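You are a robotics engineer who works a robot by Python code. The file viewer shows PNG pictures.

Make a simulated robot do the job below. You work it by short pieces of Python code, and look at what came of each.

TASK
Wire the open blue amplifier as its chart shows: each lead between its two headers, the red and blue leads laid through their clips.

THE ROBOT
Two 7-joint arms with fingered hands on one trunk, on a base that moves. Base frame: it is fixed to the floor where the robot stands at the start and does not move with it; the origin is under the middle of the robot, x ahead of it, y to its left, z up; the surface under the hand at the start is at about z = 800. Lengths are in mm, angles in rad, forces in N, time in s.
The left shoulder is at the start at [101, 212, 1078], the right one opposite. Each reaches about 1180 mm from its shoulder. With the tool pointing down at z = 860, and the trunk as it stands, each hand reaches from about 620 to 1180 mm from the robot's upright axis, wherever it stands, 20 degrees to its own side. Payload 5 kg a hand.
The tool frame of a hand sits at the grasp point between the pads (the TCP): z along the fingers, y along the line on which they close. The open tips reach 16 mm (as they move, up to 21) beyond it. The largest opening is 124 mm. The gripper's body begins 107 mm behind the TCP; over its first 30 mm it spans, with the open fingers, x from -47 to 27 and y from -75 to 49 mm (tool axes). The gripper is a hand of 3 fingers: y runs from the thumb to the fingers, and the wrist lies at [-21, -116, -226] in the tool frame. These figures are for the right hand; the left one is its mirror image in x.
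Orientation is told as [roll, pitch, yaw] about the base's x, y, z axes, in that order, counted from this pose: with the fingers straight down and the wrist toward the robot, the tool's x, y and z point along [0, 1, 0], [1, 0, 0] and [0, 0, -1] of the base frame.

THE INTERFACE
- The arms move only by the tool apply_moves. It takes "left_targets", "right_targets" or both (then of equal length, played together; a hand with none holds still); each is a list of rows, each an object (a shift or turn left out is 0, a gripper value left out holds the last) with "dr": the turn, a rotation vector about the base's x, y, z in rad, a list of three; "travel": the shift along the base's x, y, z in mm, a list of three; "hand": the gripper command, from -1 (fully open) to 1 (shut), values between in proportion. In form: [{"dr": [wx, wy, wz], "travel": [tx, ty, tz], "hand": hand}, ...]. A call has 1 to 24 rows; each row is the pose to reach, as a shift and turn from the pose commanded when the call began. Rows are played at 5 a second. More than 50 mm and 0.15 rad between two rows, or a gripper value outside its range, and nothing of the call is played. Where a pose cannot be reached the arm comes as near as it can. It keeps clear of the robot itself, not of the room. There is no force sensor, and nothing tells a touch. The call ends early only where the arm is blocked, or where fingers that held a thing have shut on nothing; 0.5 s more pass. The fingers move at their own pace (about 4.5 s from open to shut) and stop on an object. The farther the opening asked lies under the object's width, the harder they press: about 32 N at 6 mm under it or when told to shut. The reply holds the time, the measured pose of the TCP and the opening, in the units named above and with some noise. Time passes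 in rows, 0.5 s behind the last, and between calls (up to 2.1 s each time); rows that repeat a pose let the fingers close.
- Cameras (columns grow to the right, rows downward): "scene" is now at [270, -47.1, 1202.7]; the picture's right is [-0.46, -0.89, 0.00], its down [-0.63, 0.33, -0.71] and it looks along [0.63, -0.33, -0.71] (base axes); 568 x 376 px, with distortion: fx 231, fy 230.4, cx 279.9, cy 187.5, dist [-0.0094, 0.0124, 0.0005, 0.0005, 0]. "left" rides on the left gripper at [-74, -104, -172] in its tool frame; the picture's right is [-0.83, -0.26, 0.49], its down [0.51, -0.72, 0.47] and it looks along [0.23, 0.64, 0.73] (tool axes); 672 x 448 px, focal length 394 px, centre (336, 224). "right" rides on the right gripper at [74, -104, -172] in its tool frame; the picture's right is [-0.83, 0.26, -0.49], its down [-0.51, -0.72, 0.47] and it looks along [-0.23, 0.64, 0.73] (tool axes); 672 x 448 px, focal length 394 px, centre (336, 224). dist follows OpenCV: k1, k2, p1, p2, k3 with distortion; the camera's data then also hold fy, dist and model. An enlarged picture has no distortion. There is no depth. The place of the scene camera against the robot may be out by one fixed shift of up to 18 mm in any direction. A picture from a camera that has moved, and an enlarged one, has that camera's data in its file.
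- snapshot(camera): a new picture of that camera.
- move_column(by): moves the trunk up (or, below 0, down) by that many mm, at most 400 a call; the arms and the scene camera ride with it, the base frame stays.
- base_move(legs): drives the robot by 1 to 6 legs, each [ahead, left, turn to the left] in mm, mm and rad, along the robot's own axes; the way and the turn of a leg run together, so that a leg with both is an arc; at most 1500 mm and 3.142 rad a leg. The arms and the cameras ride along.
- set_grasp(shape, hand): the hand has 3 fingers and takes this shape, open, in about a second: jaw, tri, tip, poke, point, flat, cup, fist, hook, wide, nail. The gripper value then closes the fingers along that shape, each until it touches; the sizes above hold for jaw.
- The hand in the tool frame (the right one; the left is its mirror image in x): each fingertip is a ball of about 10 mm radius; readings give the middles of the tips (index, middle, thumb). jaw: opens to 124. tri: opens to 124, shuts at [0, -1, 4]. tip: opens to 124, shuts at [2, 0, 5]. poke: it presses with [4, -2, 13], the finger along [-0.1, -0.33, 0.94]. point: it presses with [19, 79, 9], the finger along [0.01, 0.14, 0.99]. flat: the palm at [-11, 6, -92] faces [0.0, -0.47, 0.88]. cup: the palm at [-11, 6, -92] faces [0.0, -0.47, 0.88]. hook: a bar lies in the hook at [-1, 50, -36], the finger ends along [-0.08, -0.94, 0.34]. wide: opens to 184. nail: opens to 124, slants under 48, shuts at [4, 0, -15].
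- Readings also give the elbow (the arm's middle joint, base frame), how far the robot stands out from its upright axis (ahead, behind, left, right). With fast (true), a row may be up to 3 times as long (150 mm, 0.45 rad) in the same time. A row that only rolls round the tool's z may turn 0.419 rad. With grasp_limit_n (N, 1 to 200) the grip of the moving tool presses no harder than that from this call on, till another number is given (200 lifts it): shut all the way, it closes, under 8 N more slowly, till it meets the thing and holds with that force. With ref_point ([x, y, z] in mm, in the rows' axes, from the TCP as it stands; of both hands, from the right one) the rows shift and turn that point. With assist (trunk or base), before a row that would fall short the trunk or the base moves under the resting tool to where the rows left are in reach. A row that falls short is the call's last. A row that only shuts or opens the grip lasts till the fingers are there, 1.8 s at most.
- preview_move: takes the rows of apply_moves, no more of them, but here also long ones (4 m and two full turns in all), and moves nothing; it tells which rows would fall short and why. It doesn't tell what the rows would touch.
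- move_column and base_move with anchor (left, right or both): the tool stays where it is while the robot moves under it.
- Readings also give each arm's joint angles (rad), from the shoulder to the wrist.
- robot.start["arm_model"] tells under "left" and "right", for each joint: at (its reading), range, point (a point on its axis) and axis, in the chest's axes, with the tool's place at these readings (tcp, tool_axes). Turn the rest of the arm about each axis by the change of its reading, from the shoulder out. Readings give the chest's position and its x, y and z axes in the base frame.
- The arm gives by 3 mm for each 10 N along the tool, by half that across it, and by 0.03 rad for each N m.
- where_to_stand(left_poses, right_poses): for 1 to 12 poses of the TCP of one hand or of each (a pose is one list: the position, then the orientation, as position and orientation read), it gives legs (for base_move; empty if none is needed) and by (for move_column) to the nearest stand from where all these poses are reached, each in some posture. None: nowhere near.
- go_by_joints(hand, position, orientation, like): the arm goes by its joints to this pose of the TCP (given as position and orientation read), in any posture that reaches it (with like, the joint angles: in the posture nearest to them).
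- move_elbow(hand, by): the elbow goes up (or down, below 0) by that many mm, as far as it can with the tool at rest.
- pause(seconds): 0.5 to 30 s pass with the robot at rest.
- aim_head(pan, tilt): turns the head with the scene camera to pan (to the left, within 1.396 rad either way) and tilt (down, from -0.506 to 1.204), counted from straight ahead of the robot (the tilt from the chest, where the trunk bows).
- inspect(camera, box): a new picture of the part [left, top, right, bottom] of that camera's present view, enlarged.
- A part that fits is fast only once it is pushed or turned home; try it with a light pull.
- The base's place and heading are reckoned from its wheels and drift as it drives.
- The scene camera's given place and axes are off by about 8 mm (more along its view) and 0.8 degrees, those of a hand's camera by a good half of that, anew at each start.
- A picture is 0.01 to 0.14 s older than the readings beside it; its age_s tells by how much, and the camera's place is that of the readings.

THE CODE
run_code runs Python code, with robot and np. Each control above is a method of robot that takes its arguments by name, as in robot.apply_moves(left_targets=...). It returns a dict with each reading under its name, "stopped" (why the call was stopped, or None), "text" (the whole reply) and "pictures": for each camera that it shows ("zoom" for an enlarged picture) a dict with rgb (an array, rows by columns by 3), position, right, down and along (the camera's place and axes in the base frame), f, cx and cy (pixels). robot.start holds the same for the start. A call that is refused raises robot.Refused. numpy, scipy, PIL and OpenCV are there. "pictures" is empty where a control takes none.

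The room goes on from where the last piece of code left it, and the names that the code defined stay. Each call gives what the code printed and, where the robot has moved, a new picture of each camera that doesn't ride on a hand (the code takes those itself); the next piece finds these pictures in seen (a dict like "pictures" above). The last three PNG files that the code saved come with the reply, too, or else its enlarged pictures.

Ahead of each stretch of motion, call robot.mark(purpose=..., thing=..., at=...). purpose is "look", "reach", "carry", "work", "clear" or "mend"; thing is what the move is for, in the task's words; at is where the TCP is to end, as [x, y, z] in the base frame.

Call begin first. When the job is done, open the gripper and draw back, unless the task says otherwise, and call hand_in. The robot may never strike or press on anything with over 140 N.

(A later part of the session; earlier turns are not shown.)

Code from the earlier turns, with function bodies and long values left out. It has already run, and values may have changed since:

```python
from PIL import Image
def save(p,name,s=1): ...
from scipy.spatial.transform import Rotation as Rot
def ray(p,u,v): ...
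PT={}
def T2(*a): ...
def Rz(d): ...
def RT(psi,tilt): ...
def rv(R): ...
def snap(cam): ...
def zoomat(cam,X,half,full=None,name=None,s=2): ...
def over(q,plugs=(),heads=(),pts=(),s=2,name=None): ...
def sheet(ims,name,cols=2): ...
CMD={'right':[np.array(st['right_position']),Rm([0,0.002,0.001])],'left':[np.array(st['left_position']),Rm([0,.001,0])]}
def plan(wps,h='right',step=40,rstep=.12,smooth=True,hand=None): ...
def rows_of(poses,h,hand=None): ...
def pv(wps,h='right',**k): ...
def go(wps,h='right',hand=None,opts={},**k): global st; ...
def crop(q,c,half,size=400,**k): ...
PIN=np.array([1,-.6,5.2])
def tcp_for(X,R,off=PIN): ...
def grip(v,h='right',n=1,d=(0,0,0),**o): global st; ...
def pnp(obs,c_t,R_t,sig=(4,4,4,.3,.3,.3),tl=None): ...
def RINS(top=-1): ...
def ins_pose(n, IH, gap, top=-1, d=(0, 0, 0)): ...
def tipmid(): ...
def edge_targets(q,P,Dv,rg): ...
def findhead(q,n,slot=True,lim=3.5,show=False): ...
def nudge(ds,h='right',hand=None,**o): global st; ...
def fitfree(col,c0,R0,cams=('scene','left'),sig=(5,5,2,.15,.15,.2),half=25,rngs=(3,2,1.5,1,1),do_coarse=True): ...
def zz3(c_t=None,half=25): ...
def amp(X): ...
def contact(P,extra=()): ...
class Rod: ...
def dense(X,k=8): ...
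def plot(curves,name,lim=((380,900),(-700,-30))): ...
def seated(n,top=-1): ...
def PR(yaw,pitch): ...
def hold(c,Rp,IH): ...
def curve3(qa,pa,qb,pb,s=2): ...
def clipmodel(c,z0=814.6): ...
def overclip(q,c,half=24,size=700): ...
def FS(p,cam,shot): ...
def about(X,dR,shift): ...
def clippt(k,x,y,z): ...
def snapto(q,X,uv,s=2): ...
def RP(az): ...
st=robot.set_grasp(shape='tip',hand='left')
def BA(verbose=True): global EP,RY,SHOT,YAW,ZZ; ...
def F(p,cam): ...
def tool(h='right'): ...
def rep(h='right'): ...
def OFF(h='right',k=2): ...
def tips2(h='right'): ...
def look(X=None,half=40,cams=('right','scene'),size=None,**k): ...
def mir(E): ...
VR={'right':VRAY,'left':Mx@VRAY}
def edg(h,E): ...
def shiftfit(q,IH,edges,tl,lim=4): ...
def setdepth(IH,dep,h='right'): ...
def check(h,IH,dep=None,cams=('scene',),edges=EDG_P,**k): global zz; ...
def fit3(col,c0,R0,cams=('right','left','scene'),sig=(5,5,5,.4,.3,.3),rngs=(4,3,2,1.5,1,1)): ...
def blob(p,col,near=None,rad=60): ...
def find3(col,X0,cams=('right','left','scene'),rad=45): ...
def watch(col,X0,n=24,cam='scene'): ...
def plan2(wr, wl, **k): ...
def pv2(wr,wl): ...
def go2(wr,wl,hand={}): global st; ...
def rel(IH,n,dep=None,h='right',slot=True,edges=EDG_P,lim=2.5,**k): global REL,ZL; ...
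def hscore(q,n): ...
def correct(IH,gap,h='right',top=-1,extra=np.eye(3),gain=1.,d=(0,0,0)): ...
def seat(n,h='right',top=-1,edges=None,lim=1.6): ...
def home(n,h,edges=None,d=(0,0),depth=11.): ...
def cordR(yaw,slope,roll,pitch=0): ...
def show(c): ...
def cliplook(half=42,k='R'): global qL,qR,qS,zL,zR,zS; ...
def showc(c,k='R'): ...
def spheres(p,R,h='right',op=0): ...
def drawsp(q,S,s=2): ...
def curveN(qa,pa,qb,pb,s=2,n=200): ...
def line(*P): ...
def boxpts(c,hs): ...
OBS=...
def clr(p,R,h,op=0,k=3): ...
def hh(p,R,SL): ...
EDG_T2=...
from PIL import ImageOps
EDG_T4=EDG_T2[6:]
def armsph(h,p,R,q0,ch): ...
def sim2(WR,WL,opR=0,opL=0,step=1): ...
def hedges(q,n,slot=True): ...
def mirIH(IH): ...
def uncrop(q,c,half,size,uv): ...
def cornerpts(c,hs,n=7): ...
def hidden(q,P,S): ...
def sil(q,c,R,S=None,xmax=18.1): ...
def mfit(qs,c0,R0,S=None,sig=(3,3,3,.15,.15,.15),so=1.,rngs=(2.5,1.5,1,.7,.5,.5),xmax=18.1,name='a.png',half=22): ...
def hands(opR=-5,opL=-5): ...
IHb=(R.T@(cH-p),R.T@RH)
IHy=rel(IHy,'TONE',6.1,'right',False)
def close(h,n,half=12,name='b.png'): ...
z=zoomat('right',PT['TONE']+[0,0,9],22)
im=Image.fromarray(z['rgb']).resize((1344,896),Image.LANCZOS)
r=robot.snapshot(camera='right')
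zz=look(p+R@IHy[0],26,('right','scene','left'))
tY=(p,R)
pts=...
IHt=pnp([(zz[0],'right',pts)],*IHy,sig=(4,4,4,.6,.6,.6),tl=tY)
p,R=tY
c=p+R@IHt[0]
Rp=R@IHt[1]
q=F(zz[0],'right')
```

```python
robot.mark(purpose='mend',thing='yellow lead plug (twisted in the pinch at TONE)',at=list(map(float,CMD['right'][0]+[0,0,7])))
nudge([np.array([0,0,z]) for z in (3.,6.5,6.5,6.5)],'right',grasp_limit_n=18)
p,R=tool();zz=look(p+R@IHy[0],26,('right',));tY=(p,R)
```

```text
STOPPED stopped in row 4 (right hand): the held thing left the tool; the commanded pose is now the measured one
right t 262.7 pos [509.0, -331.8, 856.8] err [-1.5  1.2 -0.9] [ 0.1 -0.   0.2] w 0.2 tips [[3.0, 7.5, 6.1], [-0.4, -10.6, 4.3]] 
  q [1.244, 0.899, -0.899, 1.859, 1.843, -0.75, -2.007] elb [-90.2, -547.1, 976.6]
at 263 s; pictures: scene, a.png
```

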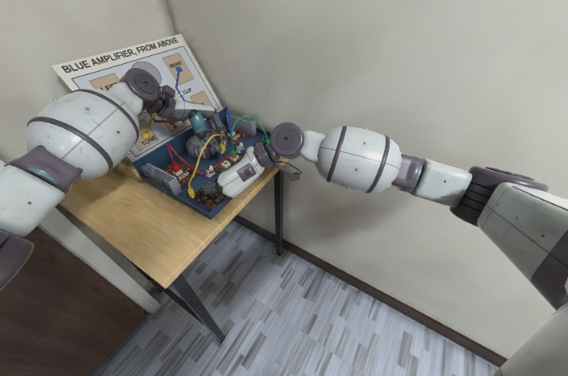

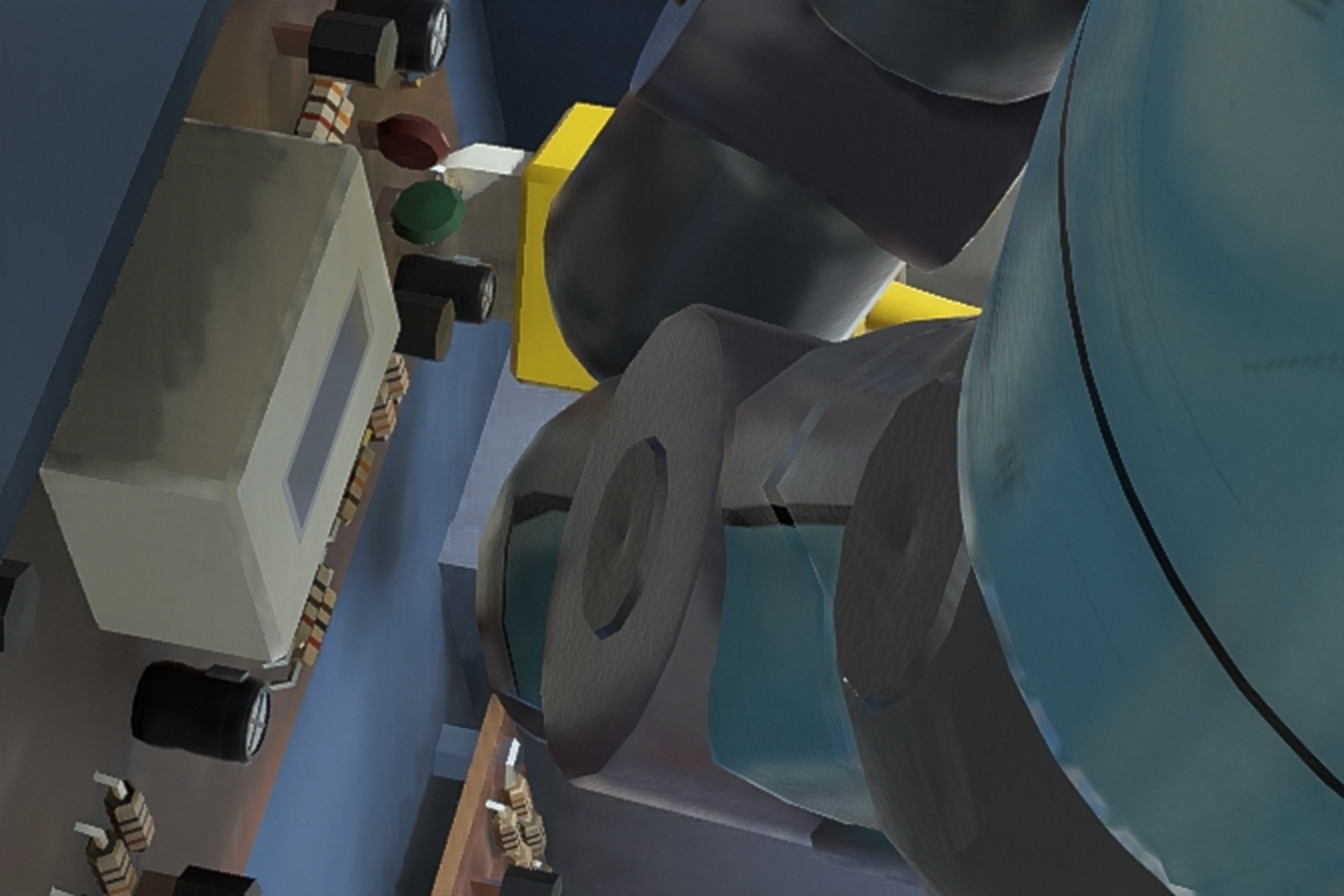

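```python
print(st['text'])
p,R=tool();CMD['right']=[(p+np.array(st['right_position']))/2,R]
zS=zoomat('scene',np.array([560,-340,870.]),110,name='a.png');Rc_=snap('right');save(Rc_,'b.png',2);Lc_=snap('left');save(Lc_,'c.png',2)
```

```text
t: 262.7
left_position: [590.7, -449.8, 898.6]
left_orientation: [-0.517, 0.055, -1.396]
left_width: 8.7
left_shape: tip
left_fingertips: [[-3.0, 14.1, 5.5], [13.0, -3.4, -71.1], [-2.4, -18.5, 3.4]]
left_joint angles: [1.749, 0.164, -1.1, 0.956, 1.634, -1.185, -0.11]
left_elbow: [501.2, 70.1, 1056.6]
right_position: [509.0, -331.8, 856.8]
right_orientation: [-0.968, -0.032, 1.628]
right_width: 0.2
right_shape: tip
right_fingertips: [[3.0, 7.5, 6.1], [-12.6, -4.6, -56.6], [-0.4, -10.6, 4.3]]
right_joint angles: [1.244, 0.899, -0.899, 1.859, 1.843, -0.75, -2.007]
right_elbow: [-90.2, -547.1, 976.6]
right joints allow a turn about the tool's z of: [4.363, -3.491]
trunk travel left (down, up): [-396.0, 167.0]
robot x, y, heading: [-88.0, 100.6, -0.5]
stands out: [958.0, 272.0, 355.0, 664.0]
chest position: [-35.9, 69.6, 1211.2]
chest axes: [[0.7619, -0.4129, -0.4991], [0.4765, 0.8792, 0.0], [0.4388, -0.2378, 0.8666]]
head pan, tilt: [-0.483, 0.785]
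stopped in row 4 (right hand): the held thing left the tool; the commanded pose is now the measured one
at 263 s; pictures: a.png, b.png, c.png
```

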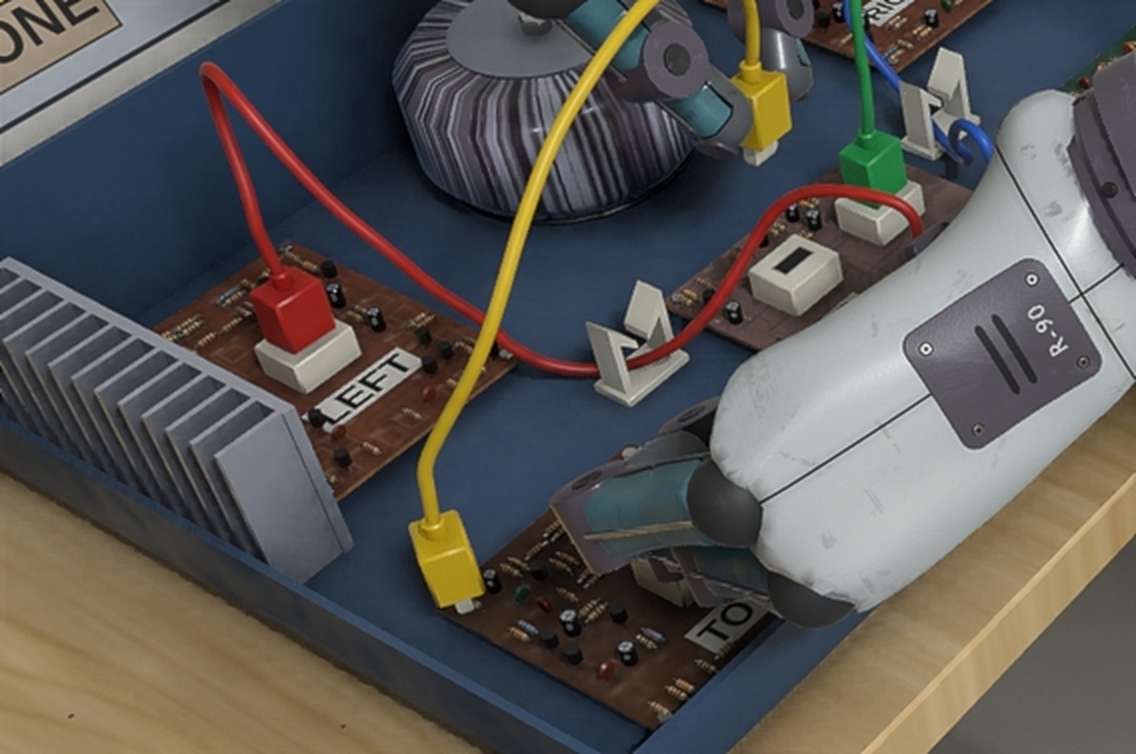

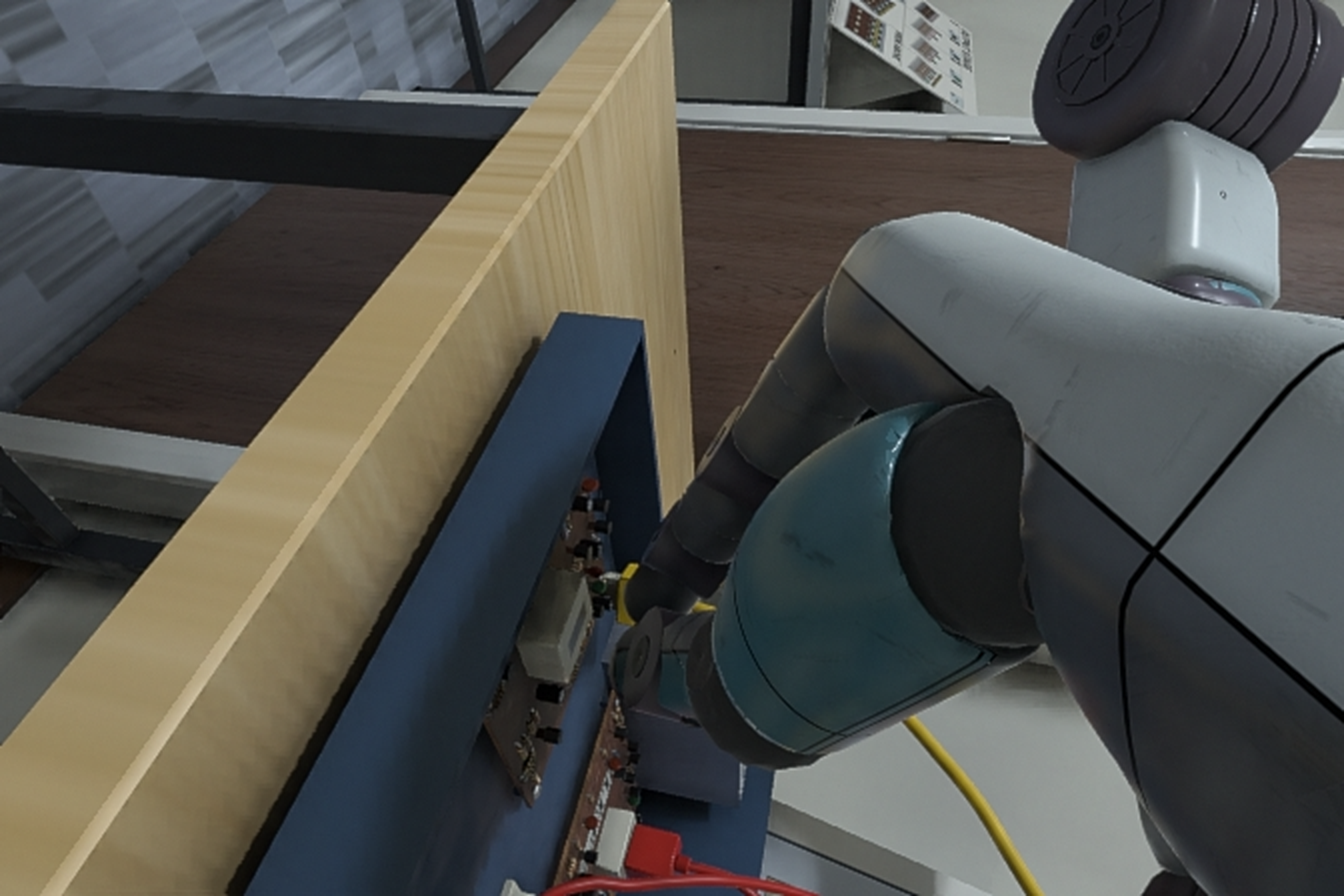

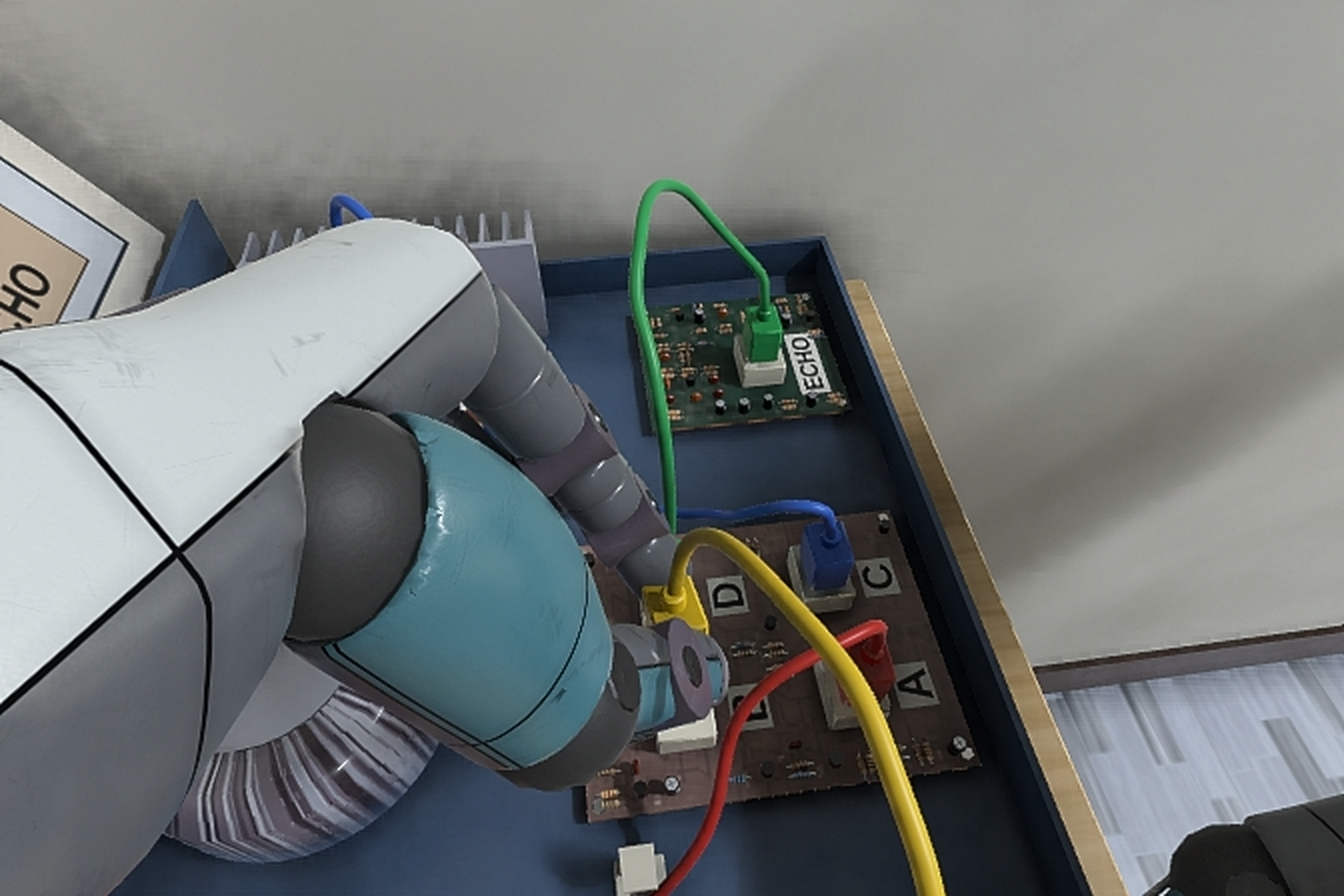

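```python
X,e=T2((zS,'scene',(447,557),2),(Rc_,'right',(648,598),2));print(X,e)
qs=[F(zoomat(c,X,25),c) for c in ('right','scene')];S=hands(-24,-7)
best=None
for yw in (50,65):
    cF,RF=mfit(qs,X,Rz(yw)@RINS(),S,sig=(4,4,4,.3,.2,.2),rngs=(4,3,2,1.5,1,.7,.5),half=26)
p,R=tool('left');c=p+R@IHb[0];qs=[F(zoomat(k,c,25),k) for k in ('left','scene')]
c_,R_=mfit(qs,c,Rz(14)@R@IHb[1],S,sig=(2,2,2,.2,.15,.15),name='b.png')
```

```text
[ 564.711 -286.629  836.362] [0.36, 0.36]
mfit med 0.06 [64, 104] c [ 563.76 -286.22  837.15] vs upright [-0.5 -0.4 58.7] offs [-0.  -0.1 -0.1 -0.   0.1  0.2]
mfit med 0.12 [64, 104] c [ 563.41 -286.17  837.4 ] vs upright [ 0.4 -1.9 61.5] offs [-0.1 -0.3 -0.2  0.   0.3  0.3]
mfit med 0.09 [52, 88] c [ 585.22 -447.75  891.09] vs upright [ 8.2  1.5 10. ] offs [ 0.3  0.6  0.2 -0.8 -0.7  0.2]
at 263 s; pictures: a.png, b.png
```

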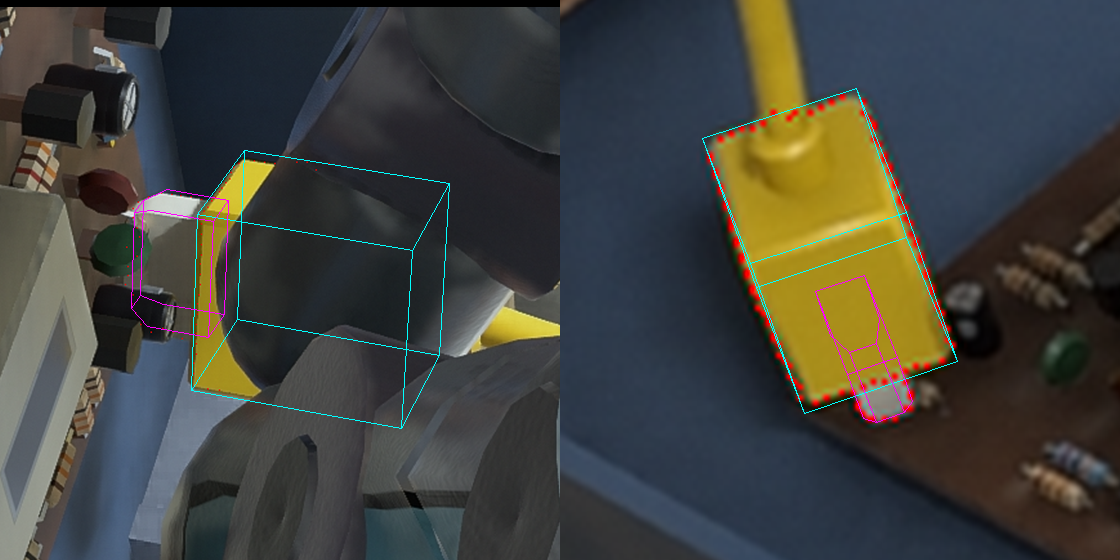

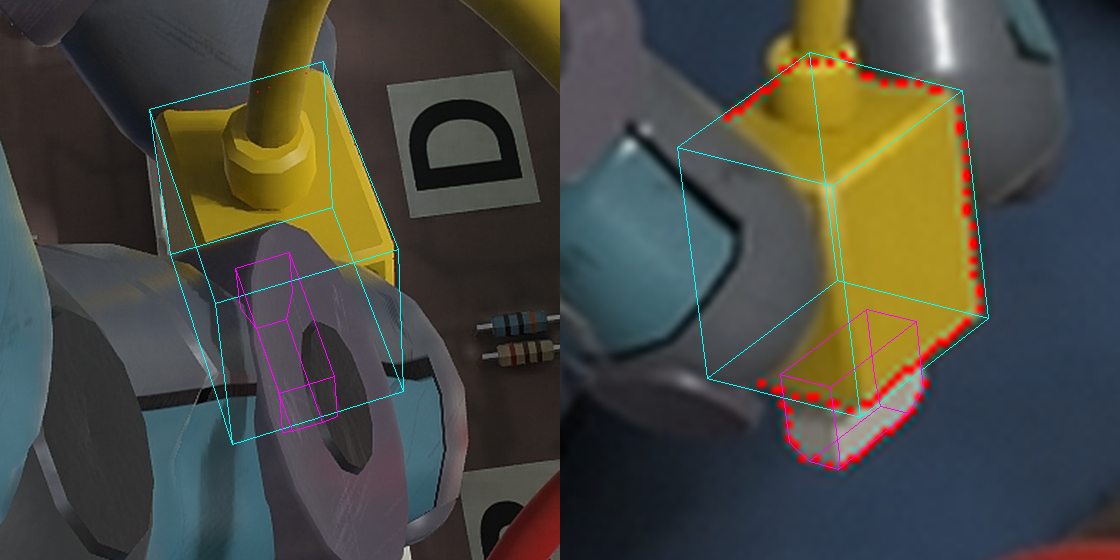

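```python
cF=np.array([563.7,-286.2,837.2]);RF=Rz(58.7)@RINS()
qS=F(zS,'scene');pY=[cF+[0,0,16]]
for uv,x in [((425,470),562),((450,415),561),((490,330),561),((520,230),562),((550,150),564),((600,60),567),((645,0),570)]:
    o,d=ray(qS,uv[0]/2,uv[1]/2);pY.append(o+d*(x-o[0])/d[0])
print(np.round(pY));print(curve3(F(Rc_,'right'),[(705,607),(912,722),(960,780),(1000,835),(1028,890)],qS,[(432,515),(425,470),(450,415),(490,330),(520,230),(550,150),(600,60),(645,0)]).round())
OBS['yc']=(line(*pY),2);OBS['yp']=(cF+(cornerpts(np.zeros(3),(10,9,7)))@RF.T,0);OBS['hT']=(cornerpts(PT['TONE']-[0,0,6],(10,13,6)),0)
Rh=RT(60.5,-35)@Rz(6);ph=tcp_for(cF+[0,0,3],Rh,PIN)
W=[(np.array([522,-292,872.]),RT(70,-42),14),(ph-26*Rh[:,2],Rh,12)]
for p,R in plan(W+[(ph,Rh,9)]): print(p.round(),clr(p,R,'right',8,3))
pv(W+[(ph,Rh,9)])
```

```text
[[ 564. -286.  853.]
 [ 562. -289.  872.]
 [ 561. -301.  884.]
 [ 561. -321.  901.]
 [ 562. -341.  923.]
 [ 564. -358.  939.]
 [ 567. -384.  953.]
 [ 570. -406.  960.]]
[[ 563. -287.  857.]
 [ 548. -324.  926.]
 [ 550. -338.  939.]
 [ 551. -350.  949.]
 [ 553. -362.  956.]]
[ 510. -328.  859.] [(15, 'hT', 8), (30, 'wall', 9), (36, 'yp', 0)]
[ 513. -319.  862.] [(18, 'hT', 8), (30, 'yp', 0), (34, 'lwall', 1)]
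[ 516. -309.  866.] [(22, 'hT', 8), (25, 'yp', 0), (30, 'yc', 0)]
[ 520. -299.  869.] [(25, 'yp', 0), (26, 'hT', 8), (26, 'yc', 0)]
[ 525. -291.  871.] [(22, 'yc', 0), (23, 'yp', 0), (27, 'lwall', 0)]
[ 535. -285.  869.] [(17, 'yp', 0), (18, 'yc', 0), (25, 'lwall', 0)]
[ 545. -280.  867.] [(15, 'yp', 0), (17, 'yc', 0), (22, 'lwall', 0)]
[ 552. -279.  862.] [(9, 'yp', 8), (13, 'yc', 8), (17, 'lwall', 0)]
[ 556. -281.  855.] [(5, 'yp', 8), (11, 'lwall', 0), (11, 'yc', 8)]
[ 560. -284.  848.] [(4, 'yp', 8), (6, 'lwall', 0), (9, 'yc', 6)]
[ 562. -285.  845.] [(4, 'yp', 8), (5, 'lwall', 0), (6, 'yc', 6)]
11 every row is in reach
right fingertips at the last pose, as now bent (base frame): [[568.0, -278.0, 838.0], [540.0, -278.0, 898.0], [558.0, -294.0, 840.0]]
at 263 s; pictures: scene
```

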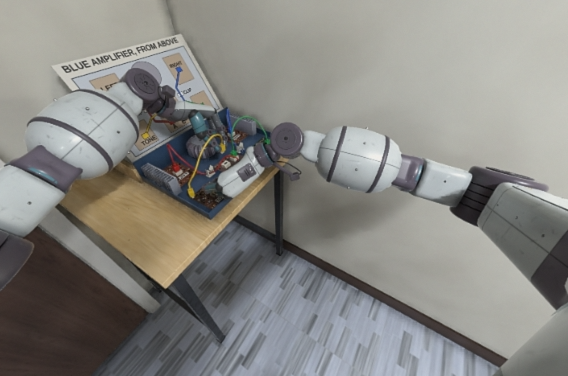

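```python
robot.mark(purpose='mend',thing='yellow lead, slipped plug (grip it anew)',at=list(map(float,ph)))
P=plan(W)
st=robot.apply_moves(right_targets=rows_of(P,'right',.55),left_targets=[dict(travel=[0.,0.,0.])]*len(P),grasp_limit_n=24);CMD['right']=list(P[-1]);print(st['stopped']);rep('right');rep('left')
S=hands(8,-7)
qs=[F(zoomat(c,cF,25),c) for c in ('right','scene')];cF,RF=mfit(qs,cF,RF,S,sig=(2,2,1,.1,.05,.05),half=30)
p,R=tool('left');qs=[F(z,k) for k in ('left','scene','right') for z in [zoomat(k,c_,25)] if z is not None]
c_,R_=mfit(qs,c_,R_,S,sig=(2,2,2,.2,.15,.15),name='b.png')
```

```text
None
right t 264.9 pos [550.3, -278.3, 865.3] err [ 1.1 -0.6 -0.4] [-0.  -0.  -0.2] w 25.8 tips [[2.6, 24.0, 4.9], [-0.5, -25.4, 3.9]] 
  q [1.374, 0.712, -0.997, 1.988, 0.894, -0.934, -0.553] elb [0.3, -522.6, 962.4]
left t 264.9 pos [590.7, -449.9, 898.7] err [ 0.9  0.3 -0.2] [ 0.2 -0.2 -0.2] w 8.2 tips [[-3.1, 12.8, 6.2], [-0.3, -18.1, 3.2]] 
  q [1.751, 0.164, -1.1, 0.958, 1.634, -1.187, -0.108] elb [503.4, 72.4, 1055.4]
mfit med 0.05 [86, 95] c [ 563.08 -286.28  837.68] vs upright [-0.3  0.5 58.2] offs [-0.3 -0.5  0.3  0.1  0.4  0.2]
mfit med 0.07 [46, 0] c [ 586.08 -446.11  890.92] vs upright [ 4.1 -3.3  5.5] offs [ 0.2  0.4 -0.   0.   0.   0. ]
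at 265 s; pictures: scene, a.png, b.png
```

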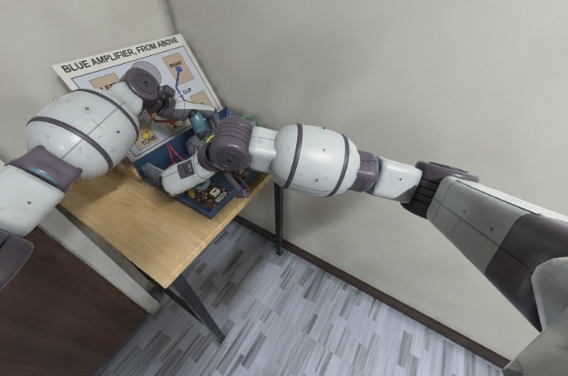

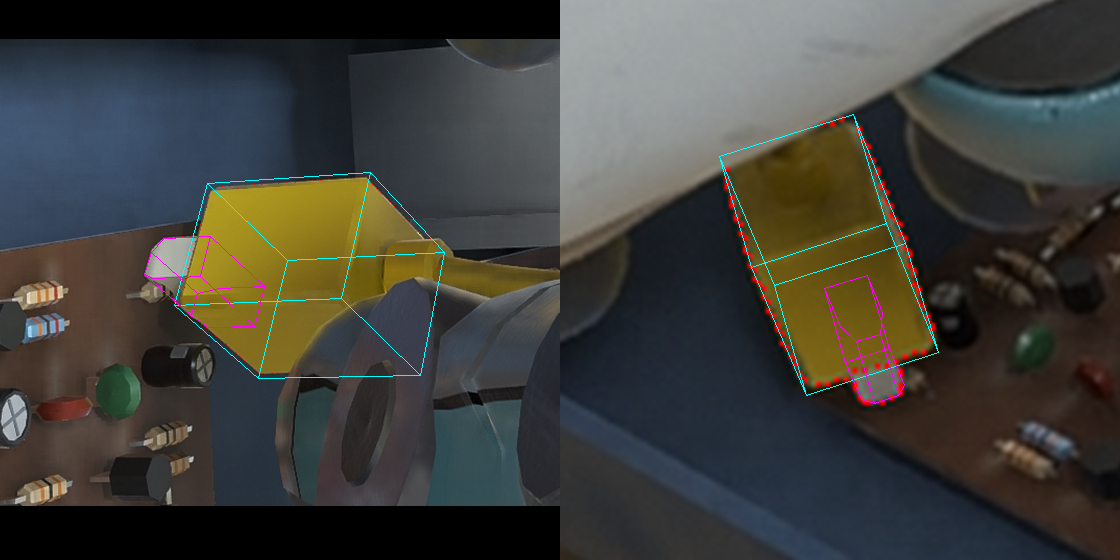

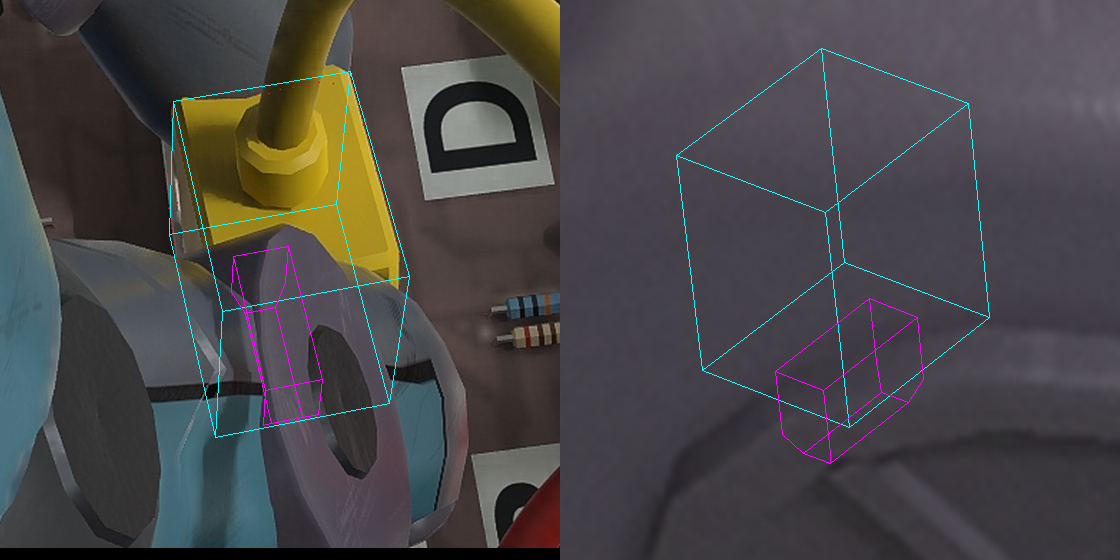

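```python
ph=tcp_for(cF+[-.2,-.3,3],Rh,PIN)-OFF('right',1)*.7
go([(ph,Rh,9)],'right',hand=.6,smooth=False)
qs=[F(zoomat(c,cF,25),c) for c in ('right','scene')];cF,RF=mfit(qs,cF,RF,hands(5,-7),sig=(1,1,1,.03,.03,.03),half=30)
p,R=tool();print('pinch in plug frame',RF.T@(p+R@PIN-cF),R.T@RF)
```

```text
right t 266.0 pos [560.0, -284.1, 845.5] err [-0.1  0.2  0.3] [-0.  -0.2  0. ] w 23.6 tips [[2.0, 21.8, 4.9], [0.5, -24.0, 4.3]] 
  q [1.36, 0.702, -1.007, 1.939, 0.892, -0.895, -0.588] elb [7.4, -517.7, 956.2]
mfit med 0.05 [89, 69] c [ 563.18 -286.32  837.92] vs upright [-0.   0.4 58.2] offs [-0.1 -0.5  0.4  0.2  0.5 -0.1]
pinch in plug frame [-3.974 -0.682  0.323] [[ 0.575 -0.812 -0.101]
 [-0.068  0.075 -0.995]
 [ 0.815  0.579 -0.012]]
at 266 s; pictures: scene, a.png
```

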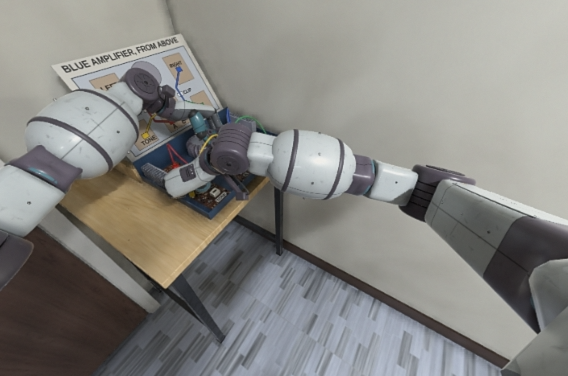

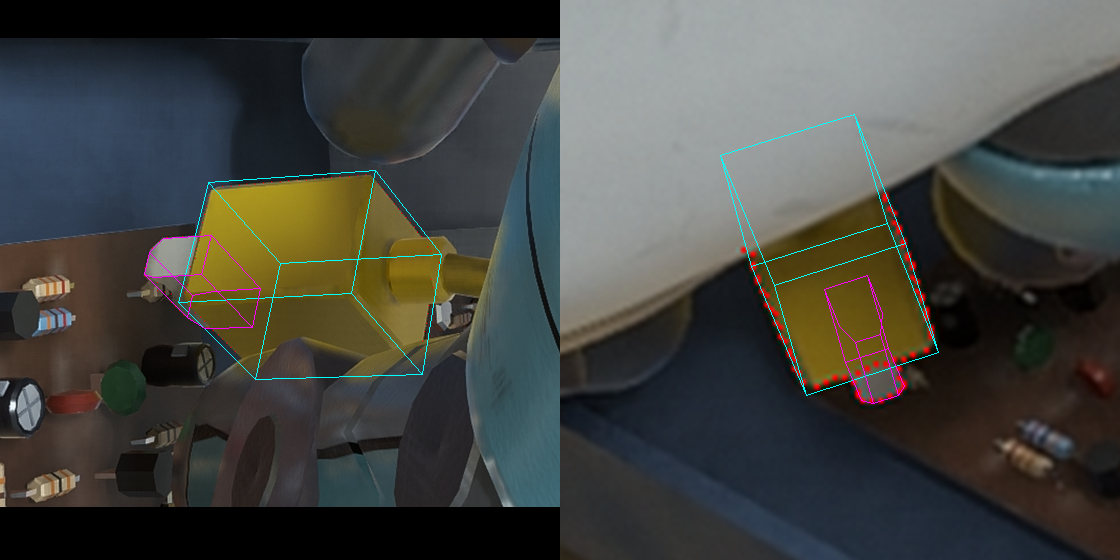

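```python
grip(1,'right',2,np.array((0.3,0,-1.3)),grasp_limit_n=23)
grip(1,'right',1)
p,R=tool();IHy=check('right',(R.T@(cF-p),R.T@RF),None,('scene',),EDG_T2,sig=(2,2,2,.15,.15,.15));print(IHy,'expected depth',(R.T@(cF-p))@VR['right'])
```

```text
right t 266.9 pos [560.9, -283.5, 843.1] err [ 0.4  0.6 -0. ] [-0.  -0.2 -0. ] w 3.9 tips [[3.4, 12.7, 5.2], [0.5, -17.4, 3.4]] 
  q [1.358, 0.7, -1.007, 1.939, 0.89, -0.895, -0.588] elb [3.7, -516.3, 957.0]
right t 267.7 pos [561.4, -284.3, 844.5] err [0.7 0.  0.5] [-0.  -0.2 -0.1] w 7.4 tips [[2.7, 12.2, 4.3], [-2.1, -14.7, 3.4]] 
  q [1.358, 0.7, -1.007, 1.939, 0.89, -0.895, -0.588] elb [3.7, -516.3, 957.0]
autofit med 0.08 in hand [ 0.75 -0.81  6.13] rot [-3.6 -7.5  0.1] vs upright [-4.1  7.1 61.6]
free depth 4.356056264950676 tips 2.442372888988152
(array([ 0.748, -0.81 ,  6.13 ]), array([[ 0.553, -0.802, -0.225],
       [-0.196,  0.138, -0.971],
       [ 0.81 ,  0.581, -0.081]])) expected depth 4.64769308614536
at 268 s; pictures: scene, d.png
```

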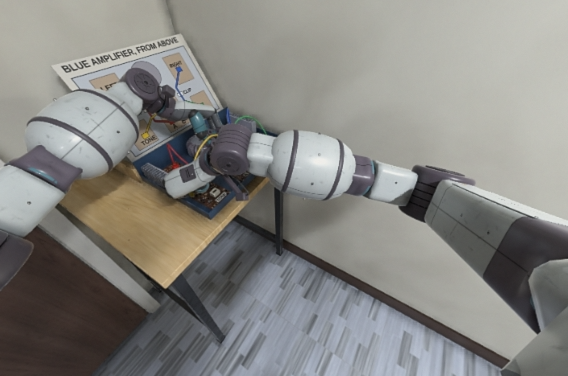

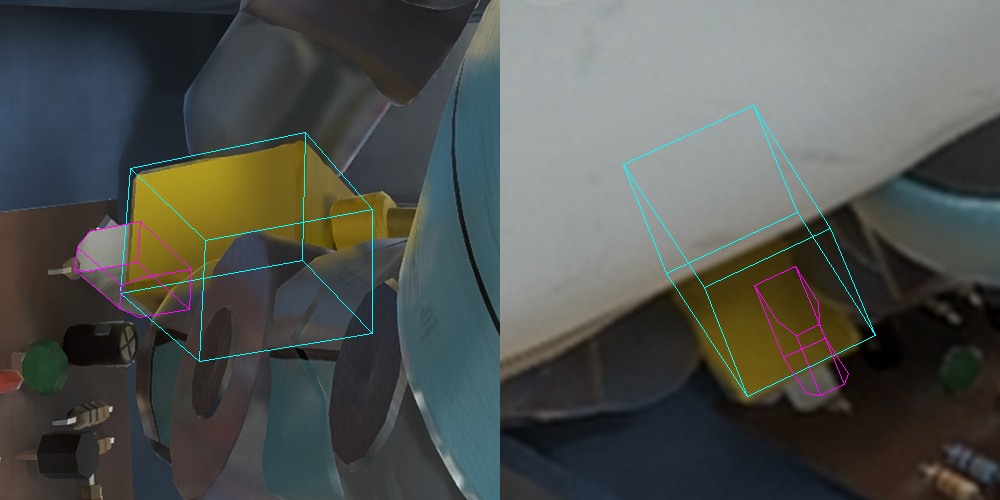

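```python
IHy=setdepth(IHy,6.)
pT,RTo=ins_pose('TONE',IHy,9);pT=pT-OFF()*.7;p0,R0=CMD['right']
Rm=Rot.from_rotvec(rv(RTo@R0.T)*.2).as_matrix()@R0
W=[(p0+[-1,-2,12],None,8),(p0+[-10,-12,30],Rm,12),(pT+[0,0,10],RTo,14),(pT,RTo,8)]
for k in ('yp','yc'): OBS.pop(k)
sim2(W,[(CMD['left'][0],None)]*4,-8,-8,3);pv(W)
```

```text
0 [ 561. -285.  847.] [(11, 'lwall', 0)] [ 590. -450.  898.] [(14, 'gh', 1)] arms 78.0 ymin -584.0 m 0.58 0.57 e 0.0
3 [ 552. -295.  871.] [(31, 'hT', 8)] [ 590. -450.  898.] [(14, 'gh', 1)] arms 65.0 ymin -579.0 m 0.5 0.57 e 0.0
6 [ 539. -308.  874.] [(29, 'hT', 8)] [ 590. -450.  898.] [(14, 'gh', 1)] arms 71.0 ymin -552.0 m 0.43 0.57 e 0.0
9 [ 525. -320.  874.] [(28, 'hT', 8)] [ 590. -450.  898.] [(14, 'gh', 1)] arms 79.0 ymin -520.0 m 0.42 0.57 e 0.0
12 [ 517. -329.  867.] [(21, 'hT', 8)] [ 590. -450.  898.] [(14, 'gh', 1)] arms 79.0 ymin -496.0 m 0.39 0.57 e 0.0
13 [ 517. -329.  864.] [(18, 'hT', 8)] [ 590. -450.  898.] [(14, 'gh', 1)] arms 80.0 ymin -495.0 m 0.4 0.57 e 0.0
14 every row is in reach
right fingertips at the last pose, as now bent (base frame): [[529.0, -330.0, 860.0], [503.0, -299.0, 924.0], [502.0, -330.0, 859.0]]
at 268 s; pictures: scene
```

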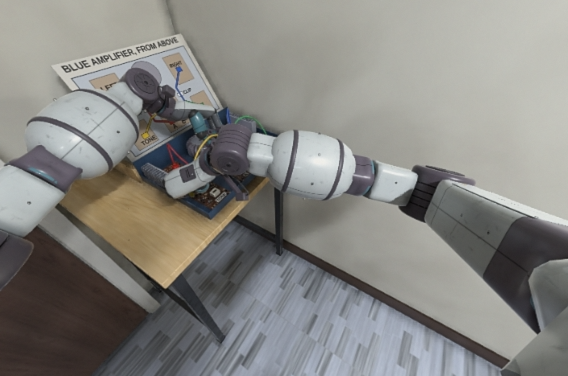

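```python
robot.mark(purpose='carry',thing='yellow lead plug to header TONE',at=list(map(float,pT)))
go(W,'right');print(st['left_width'],st['left_fingertips'])
IHy=rel(IHy,'TONE',6.,'right',True,EDG_T2,sig=(2,2,2,.1,.1,.1));print(IHy[1])
zS=zoomat('scene',PT['TONE']+[0,0,10],50,name='b.png')
```

```text
right t 270.9 pos [515.8, -328.3, 864.7] err [-0.5  0.4  0.9] [0.1 0.3 0.1] w 7.7 tips [[2.7, 12.2, 4.3], [-0.2, -15.5, 2.7]] 
  q [1.171, 0.466, -0.881, 2.07, -0.08, -1.614, 0.349] elb [38.4, -427.7, 864.8]
8.3 [[-3.1, 12.8, 6.2], [13.4, -2.7, -72.8], [-2.2, -17.9, 4.2]]
autofit med 0.06 in hand [1.35 0.07 8.13] rot [ 3.3  3.  -1.5] vs upright [ 1.7 -2.7 -3.3]
free depth 6.2
tip-slot [0.08 1.56 7.93] cam shift [ 0.4 -0.2  0.8] true-cmd [-0.7  0.6  0.1]
[[ 0.584 -0.798 -0.149]
 [-0.147  0.077 -0.986]
 [ 0.799  0.597 -0.072]]
at 271 s; pictures: scene, a.png, b.png
```

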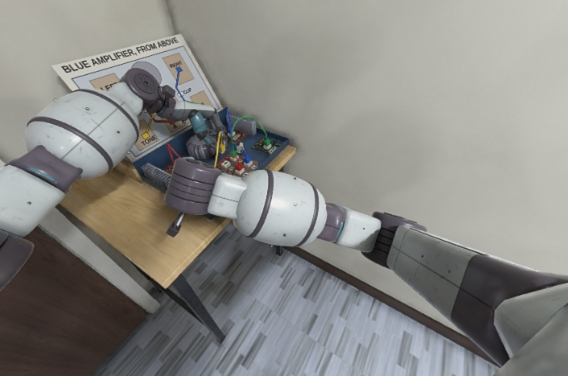

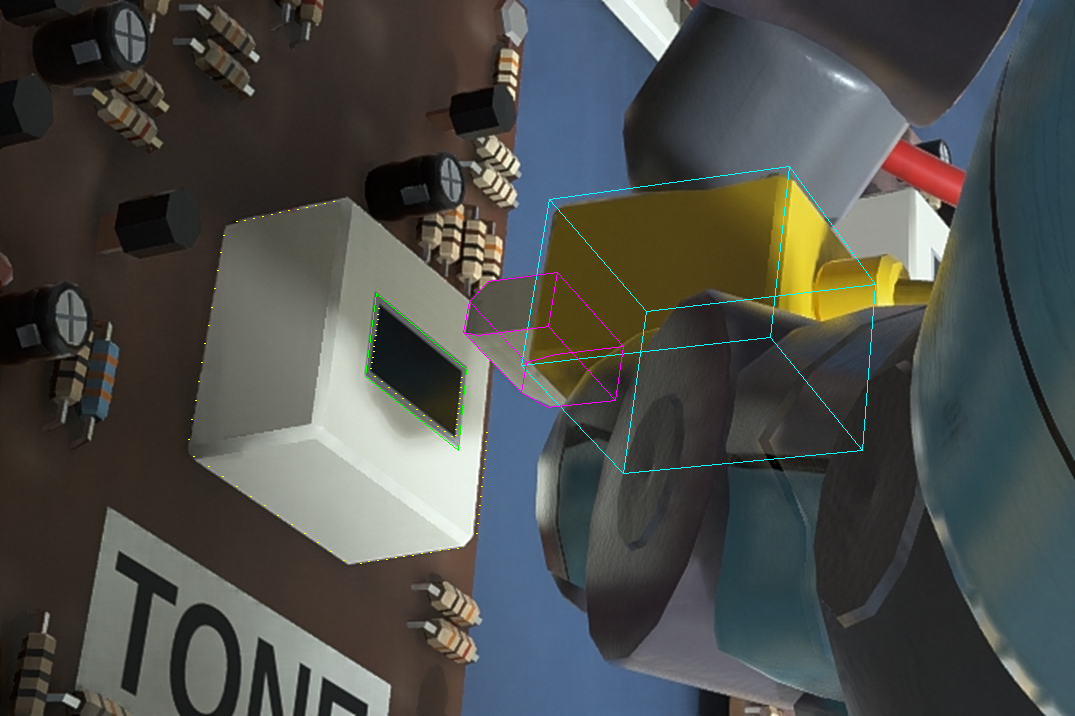

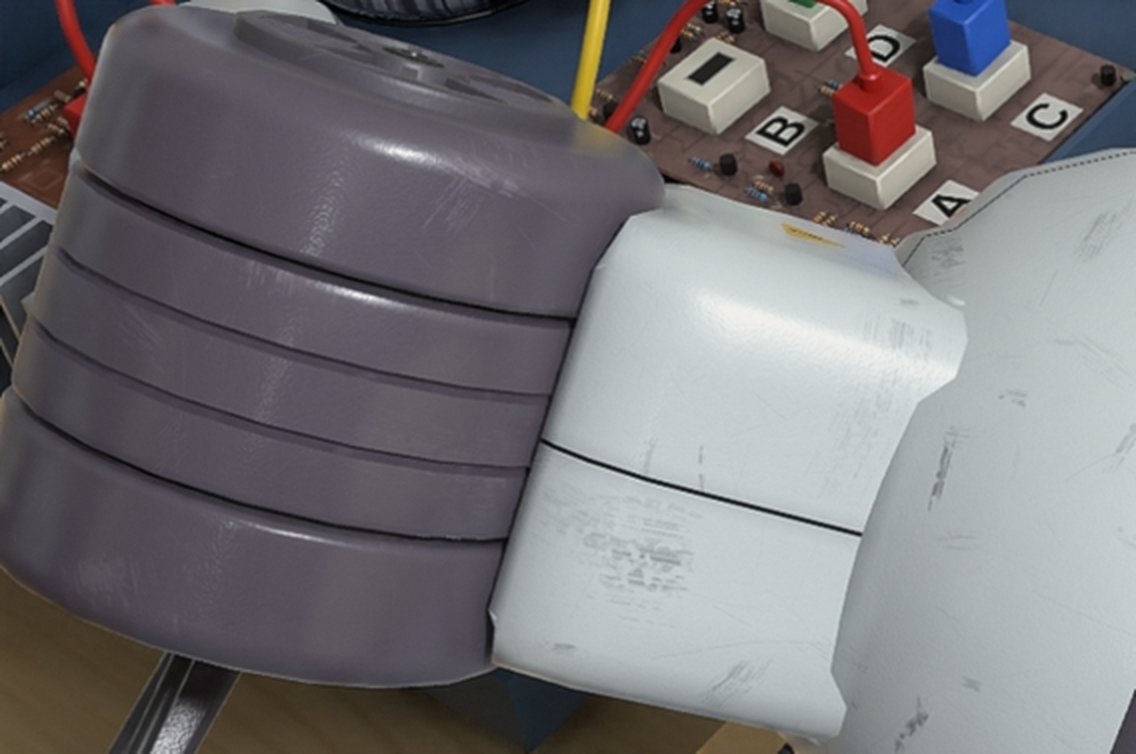

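```python
p1,R1=correct(IHy,2.,'right',gain=.85)
go([(p1,R1,4)],'right',smooth=False)
IHy=rel(IHy,'TONE',6.2,'right',False,EDG_T2,sig=(2,2,2,.1,.1,.1));print(IHy[1])
```

```text
right t 271.8 pos [516.9, -328.2, 858.6] err [-0.2  1.2  0.3] [ 0.1  0.2 -0.1] w 7.7 tips [[2.7, 12.2, 4.3], [-0.2, -15.5, 2.7]] 
  q [1.182, 0.475, -0.895, 2.059, -0.056, -1.599, 0.304] elb [35.4, -431.5, 870.7]
autofit med 0.06 in hand [ 1.51 -0.11  7.7 ] rot [ 0.1 -0.1  0.1] vs upright [ 0.1 -0.4 -0.8]
free depth 5.71
tip-slot [0.48 0.03 2.59] cam shift [ 0.1  0.3 -0.3] true-cmd [-0.4  0.8  0.7]
[[ 0.583 -0.799 -0.148]
 [-0.148  0.075 -0.986]
 [ 0.799  0.597 -0.075]]
at 272 s; pictures: scene, a.png
```

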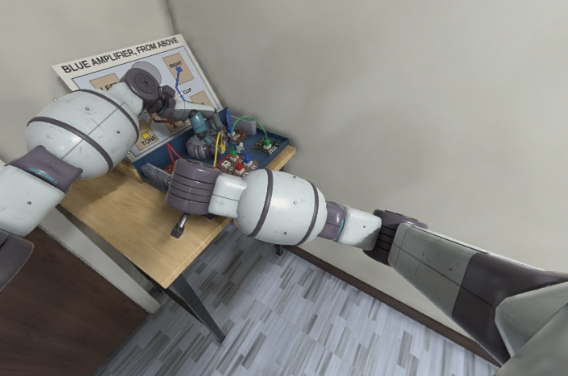

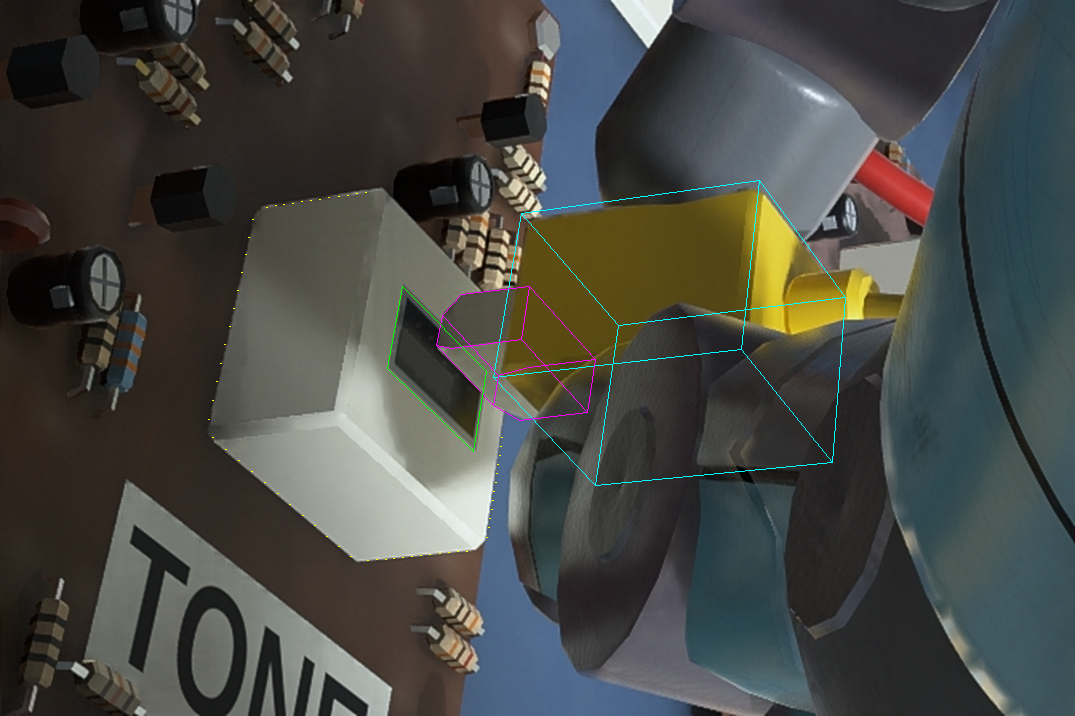

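```python
robot.mark(purpose='work',thing='yellow lead plug into header TONE',at=list(map(float,CMD['right'][0]-[0,0,10.6])))
nudge([np.array([-REL[0],-REL[1],z]) for z in (-2,-3.6)],'right')
close('right','TONE',12)
```

```text
right t 272.5 pos [517.3, -329.0, 853.5] err [-0.2  0.5 -0.1] [ 0.   0.3 -0.3] w 7.7 tips [[2.7, 12.2, 4.3], [0.8, -15.3, 3.1]] 
  q [1.183, 0.482, -0.908, 2.058, -0.054, -1.595, 0.316] elb [32.9, -433.9, 867.1]
at 273 s; pictures: scene, b.png
```

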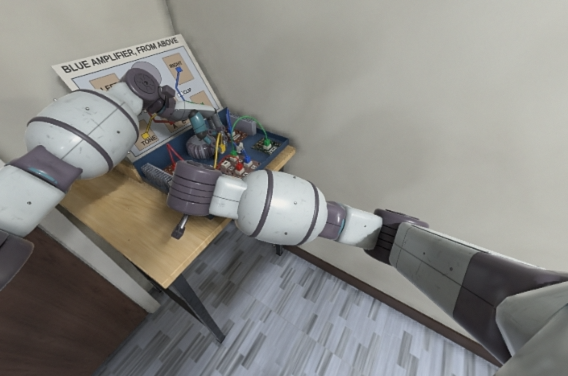

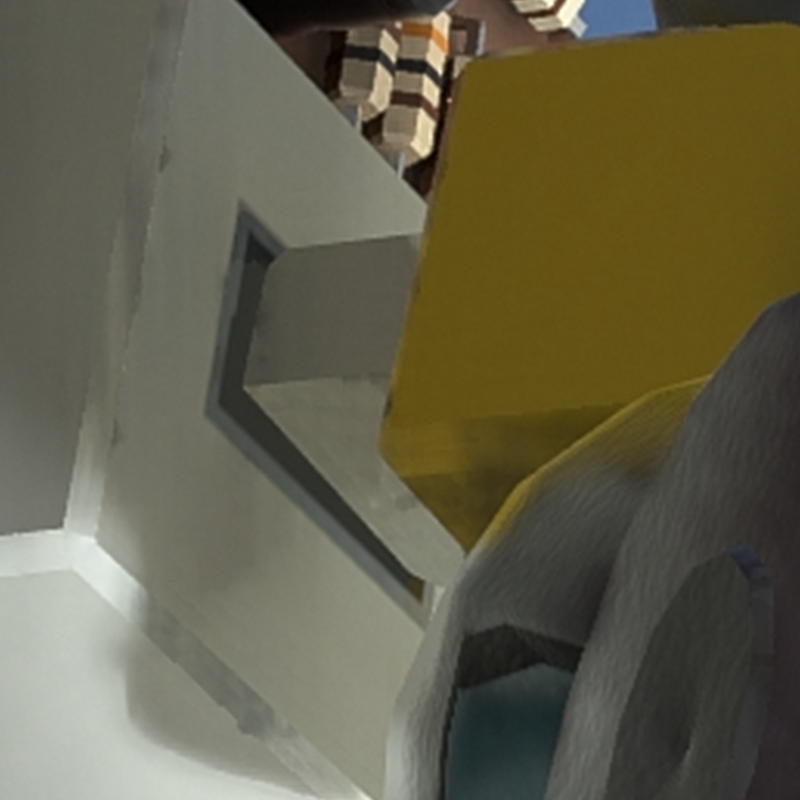

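```python
nudge([np.array(d,float) for d in [(-.3,.2,-2.5),(-.2,-.3,-5.5),(-.1,-.7,-8.5),(0,-1,-11),(0,-1.2,-12.6)]],'right',grasp_limit_n=27)
im,g,e=seat('TONE','right',edges=EDG_T4)
z=zoomat('right',PT['TONE']+[0,0,3],18);q=F(z,'right');sheet([im,ImageOps.autocontrast(crop(q,PT['TONE']+[0,0,4],18,550),preserve_tone=True)],'a.png')
```

```text
right t 273.8 pos [516.6, -330.4, 845.8] err [-0.5  0.4  5.1] [-0.  -0.  -0.2] w 7.7 tips [[4.6, 13.4, 5.2], [-0.5, -15.0, 2.7]] 
  q [1.171, 0.483, -0.909, 2.053, -0.068, -1.576, 0.323] elb [27.9, -432.6, 867.8]
seat: centre-ideal [-0.    0.01 -0.54] tilt [ 0.4 -1.1 -0.2] true-cmd [-0.1  0.8  4.9] in hand [ 1.9 -0.   6.6]
at 274 s; pictures: scene, a.png
```

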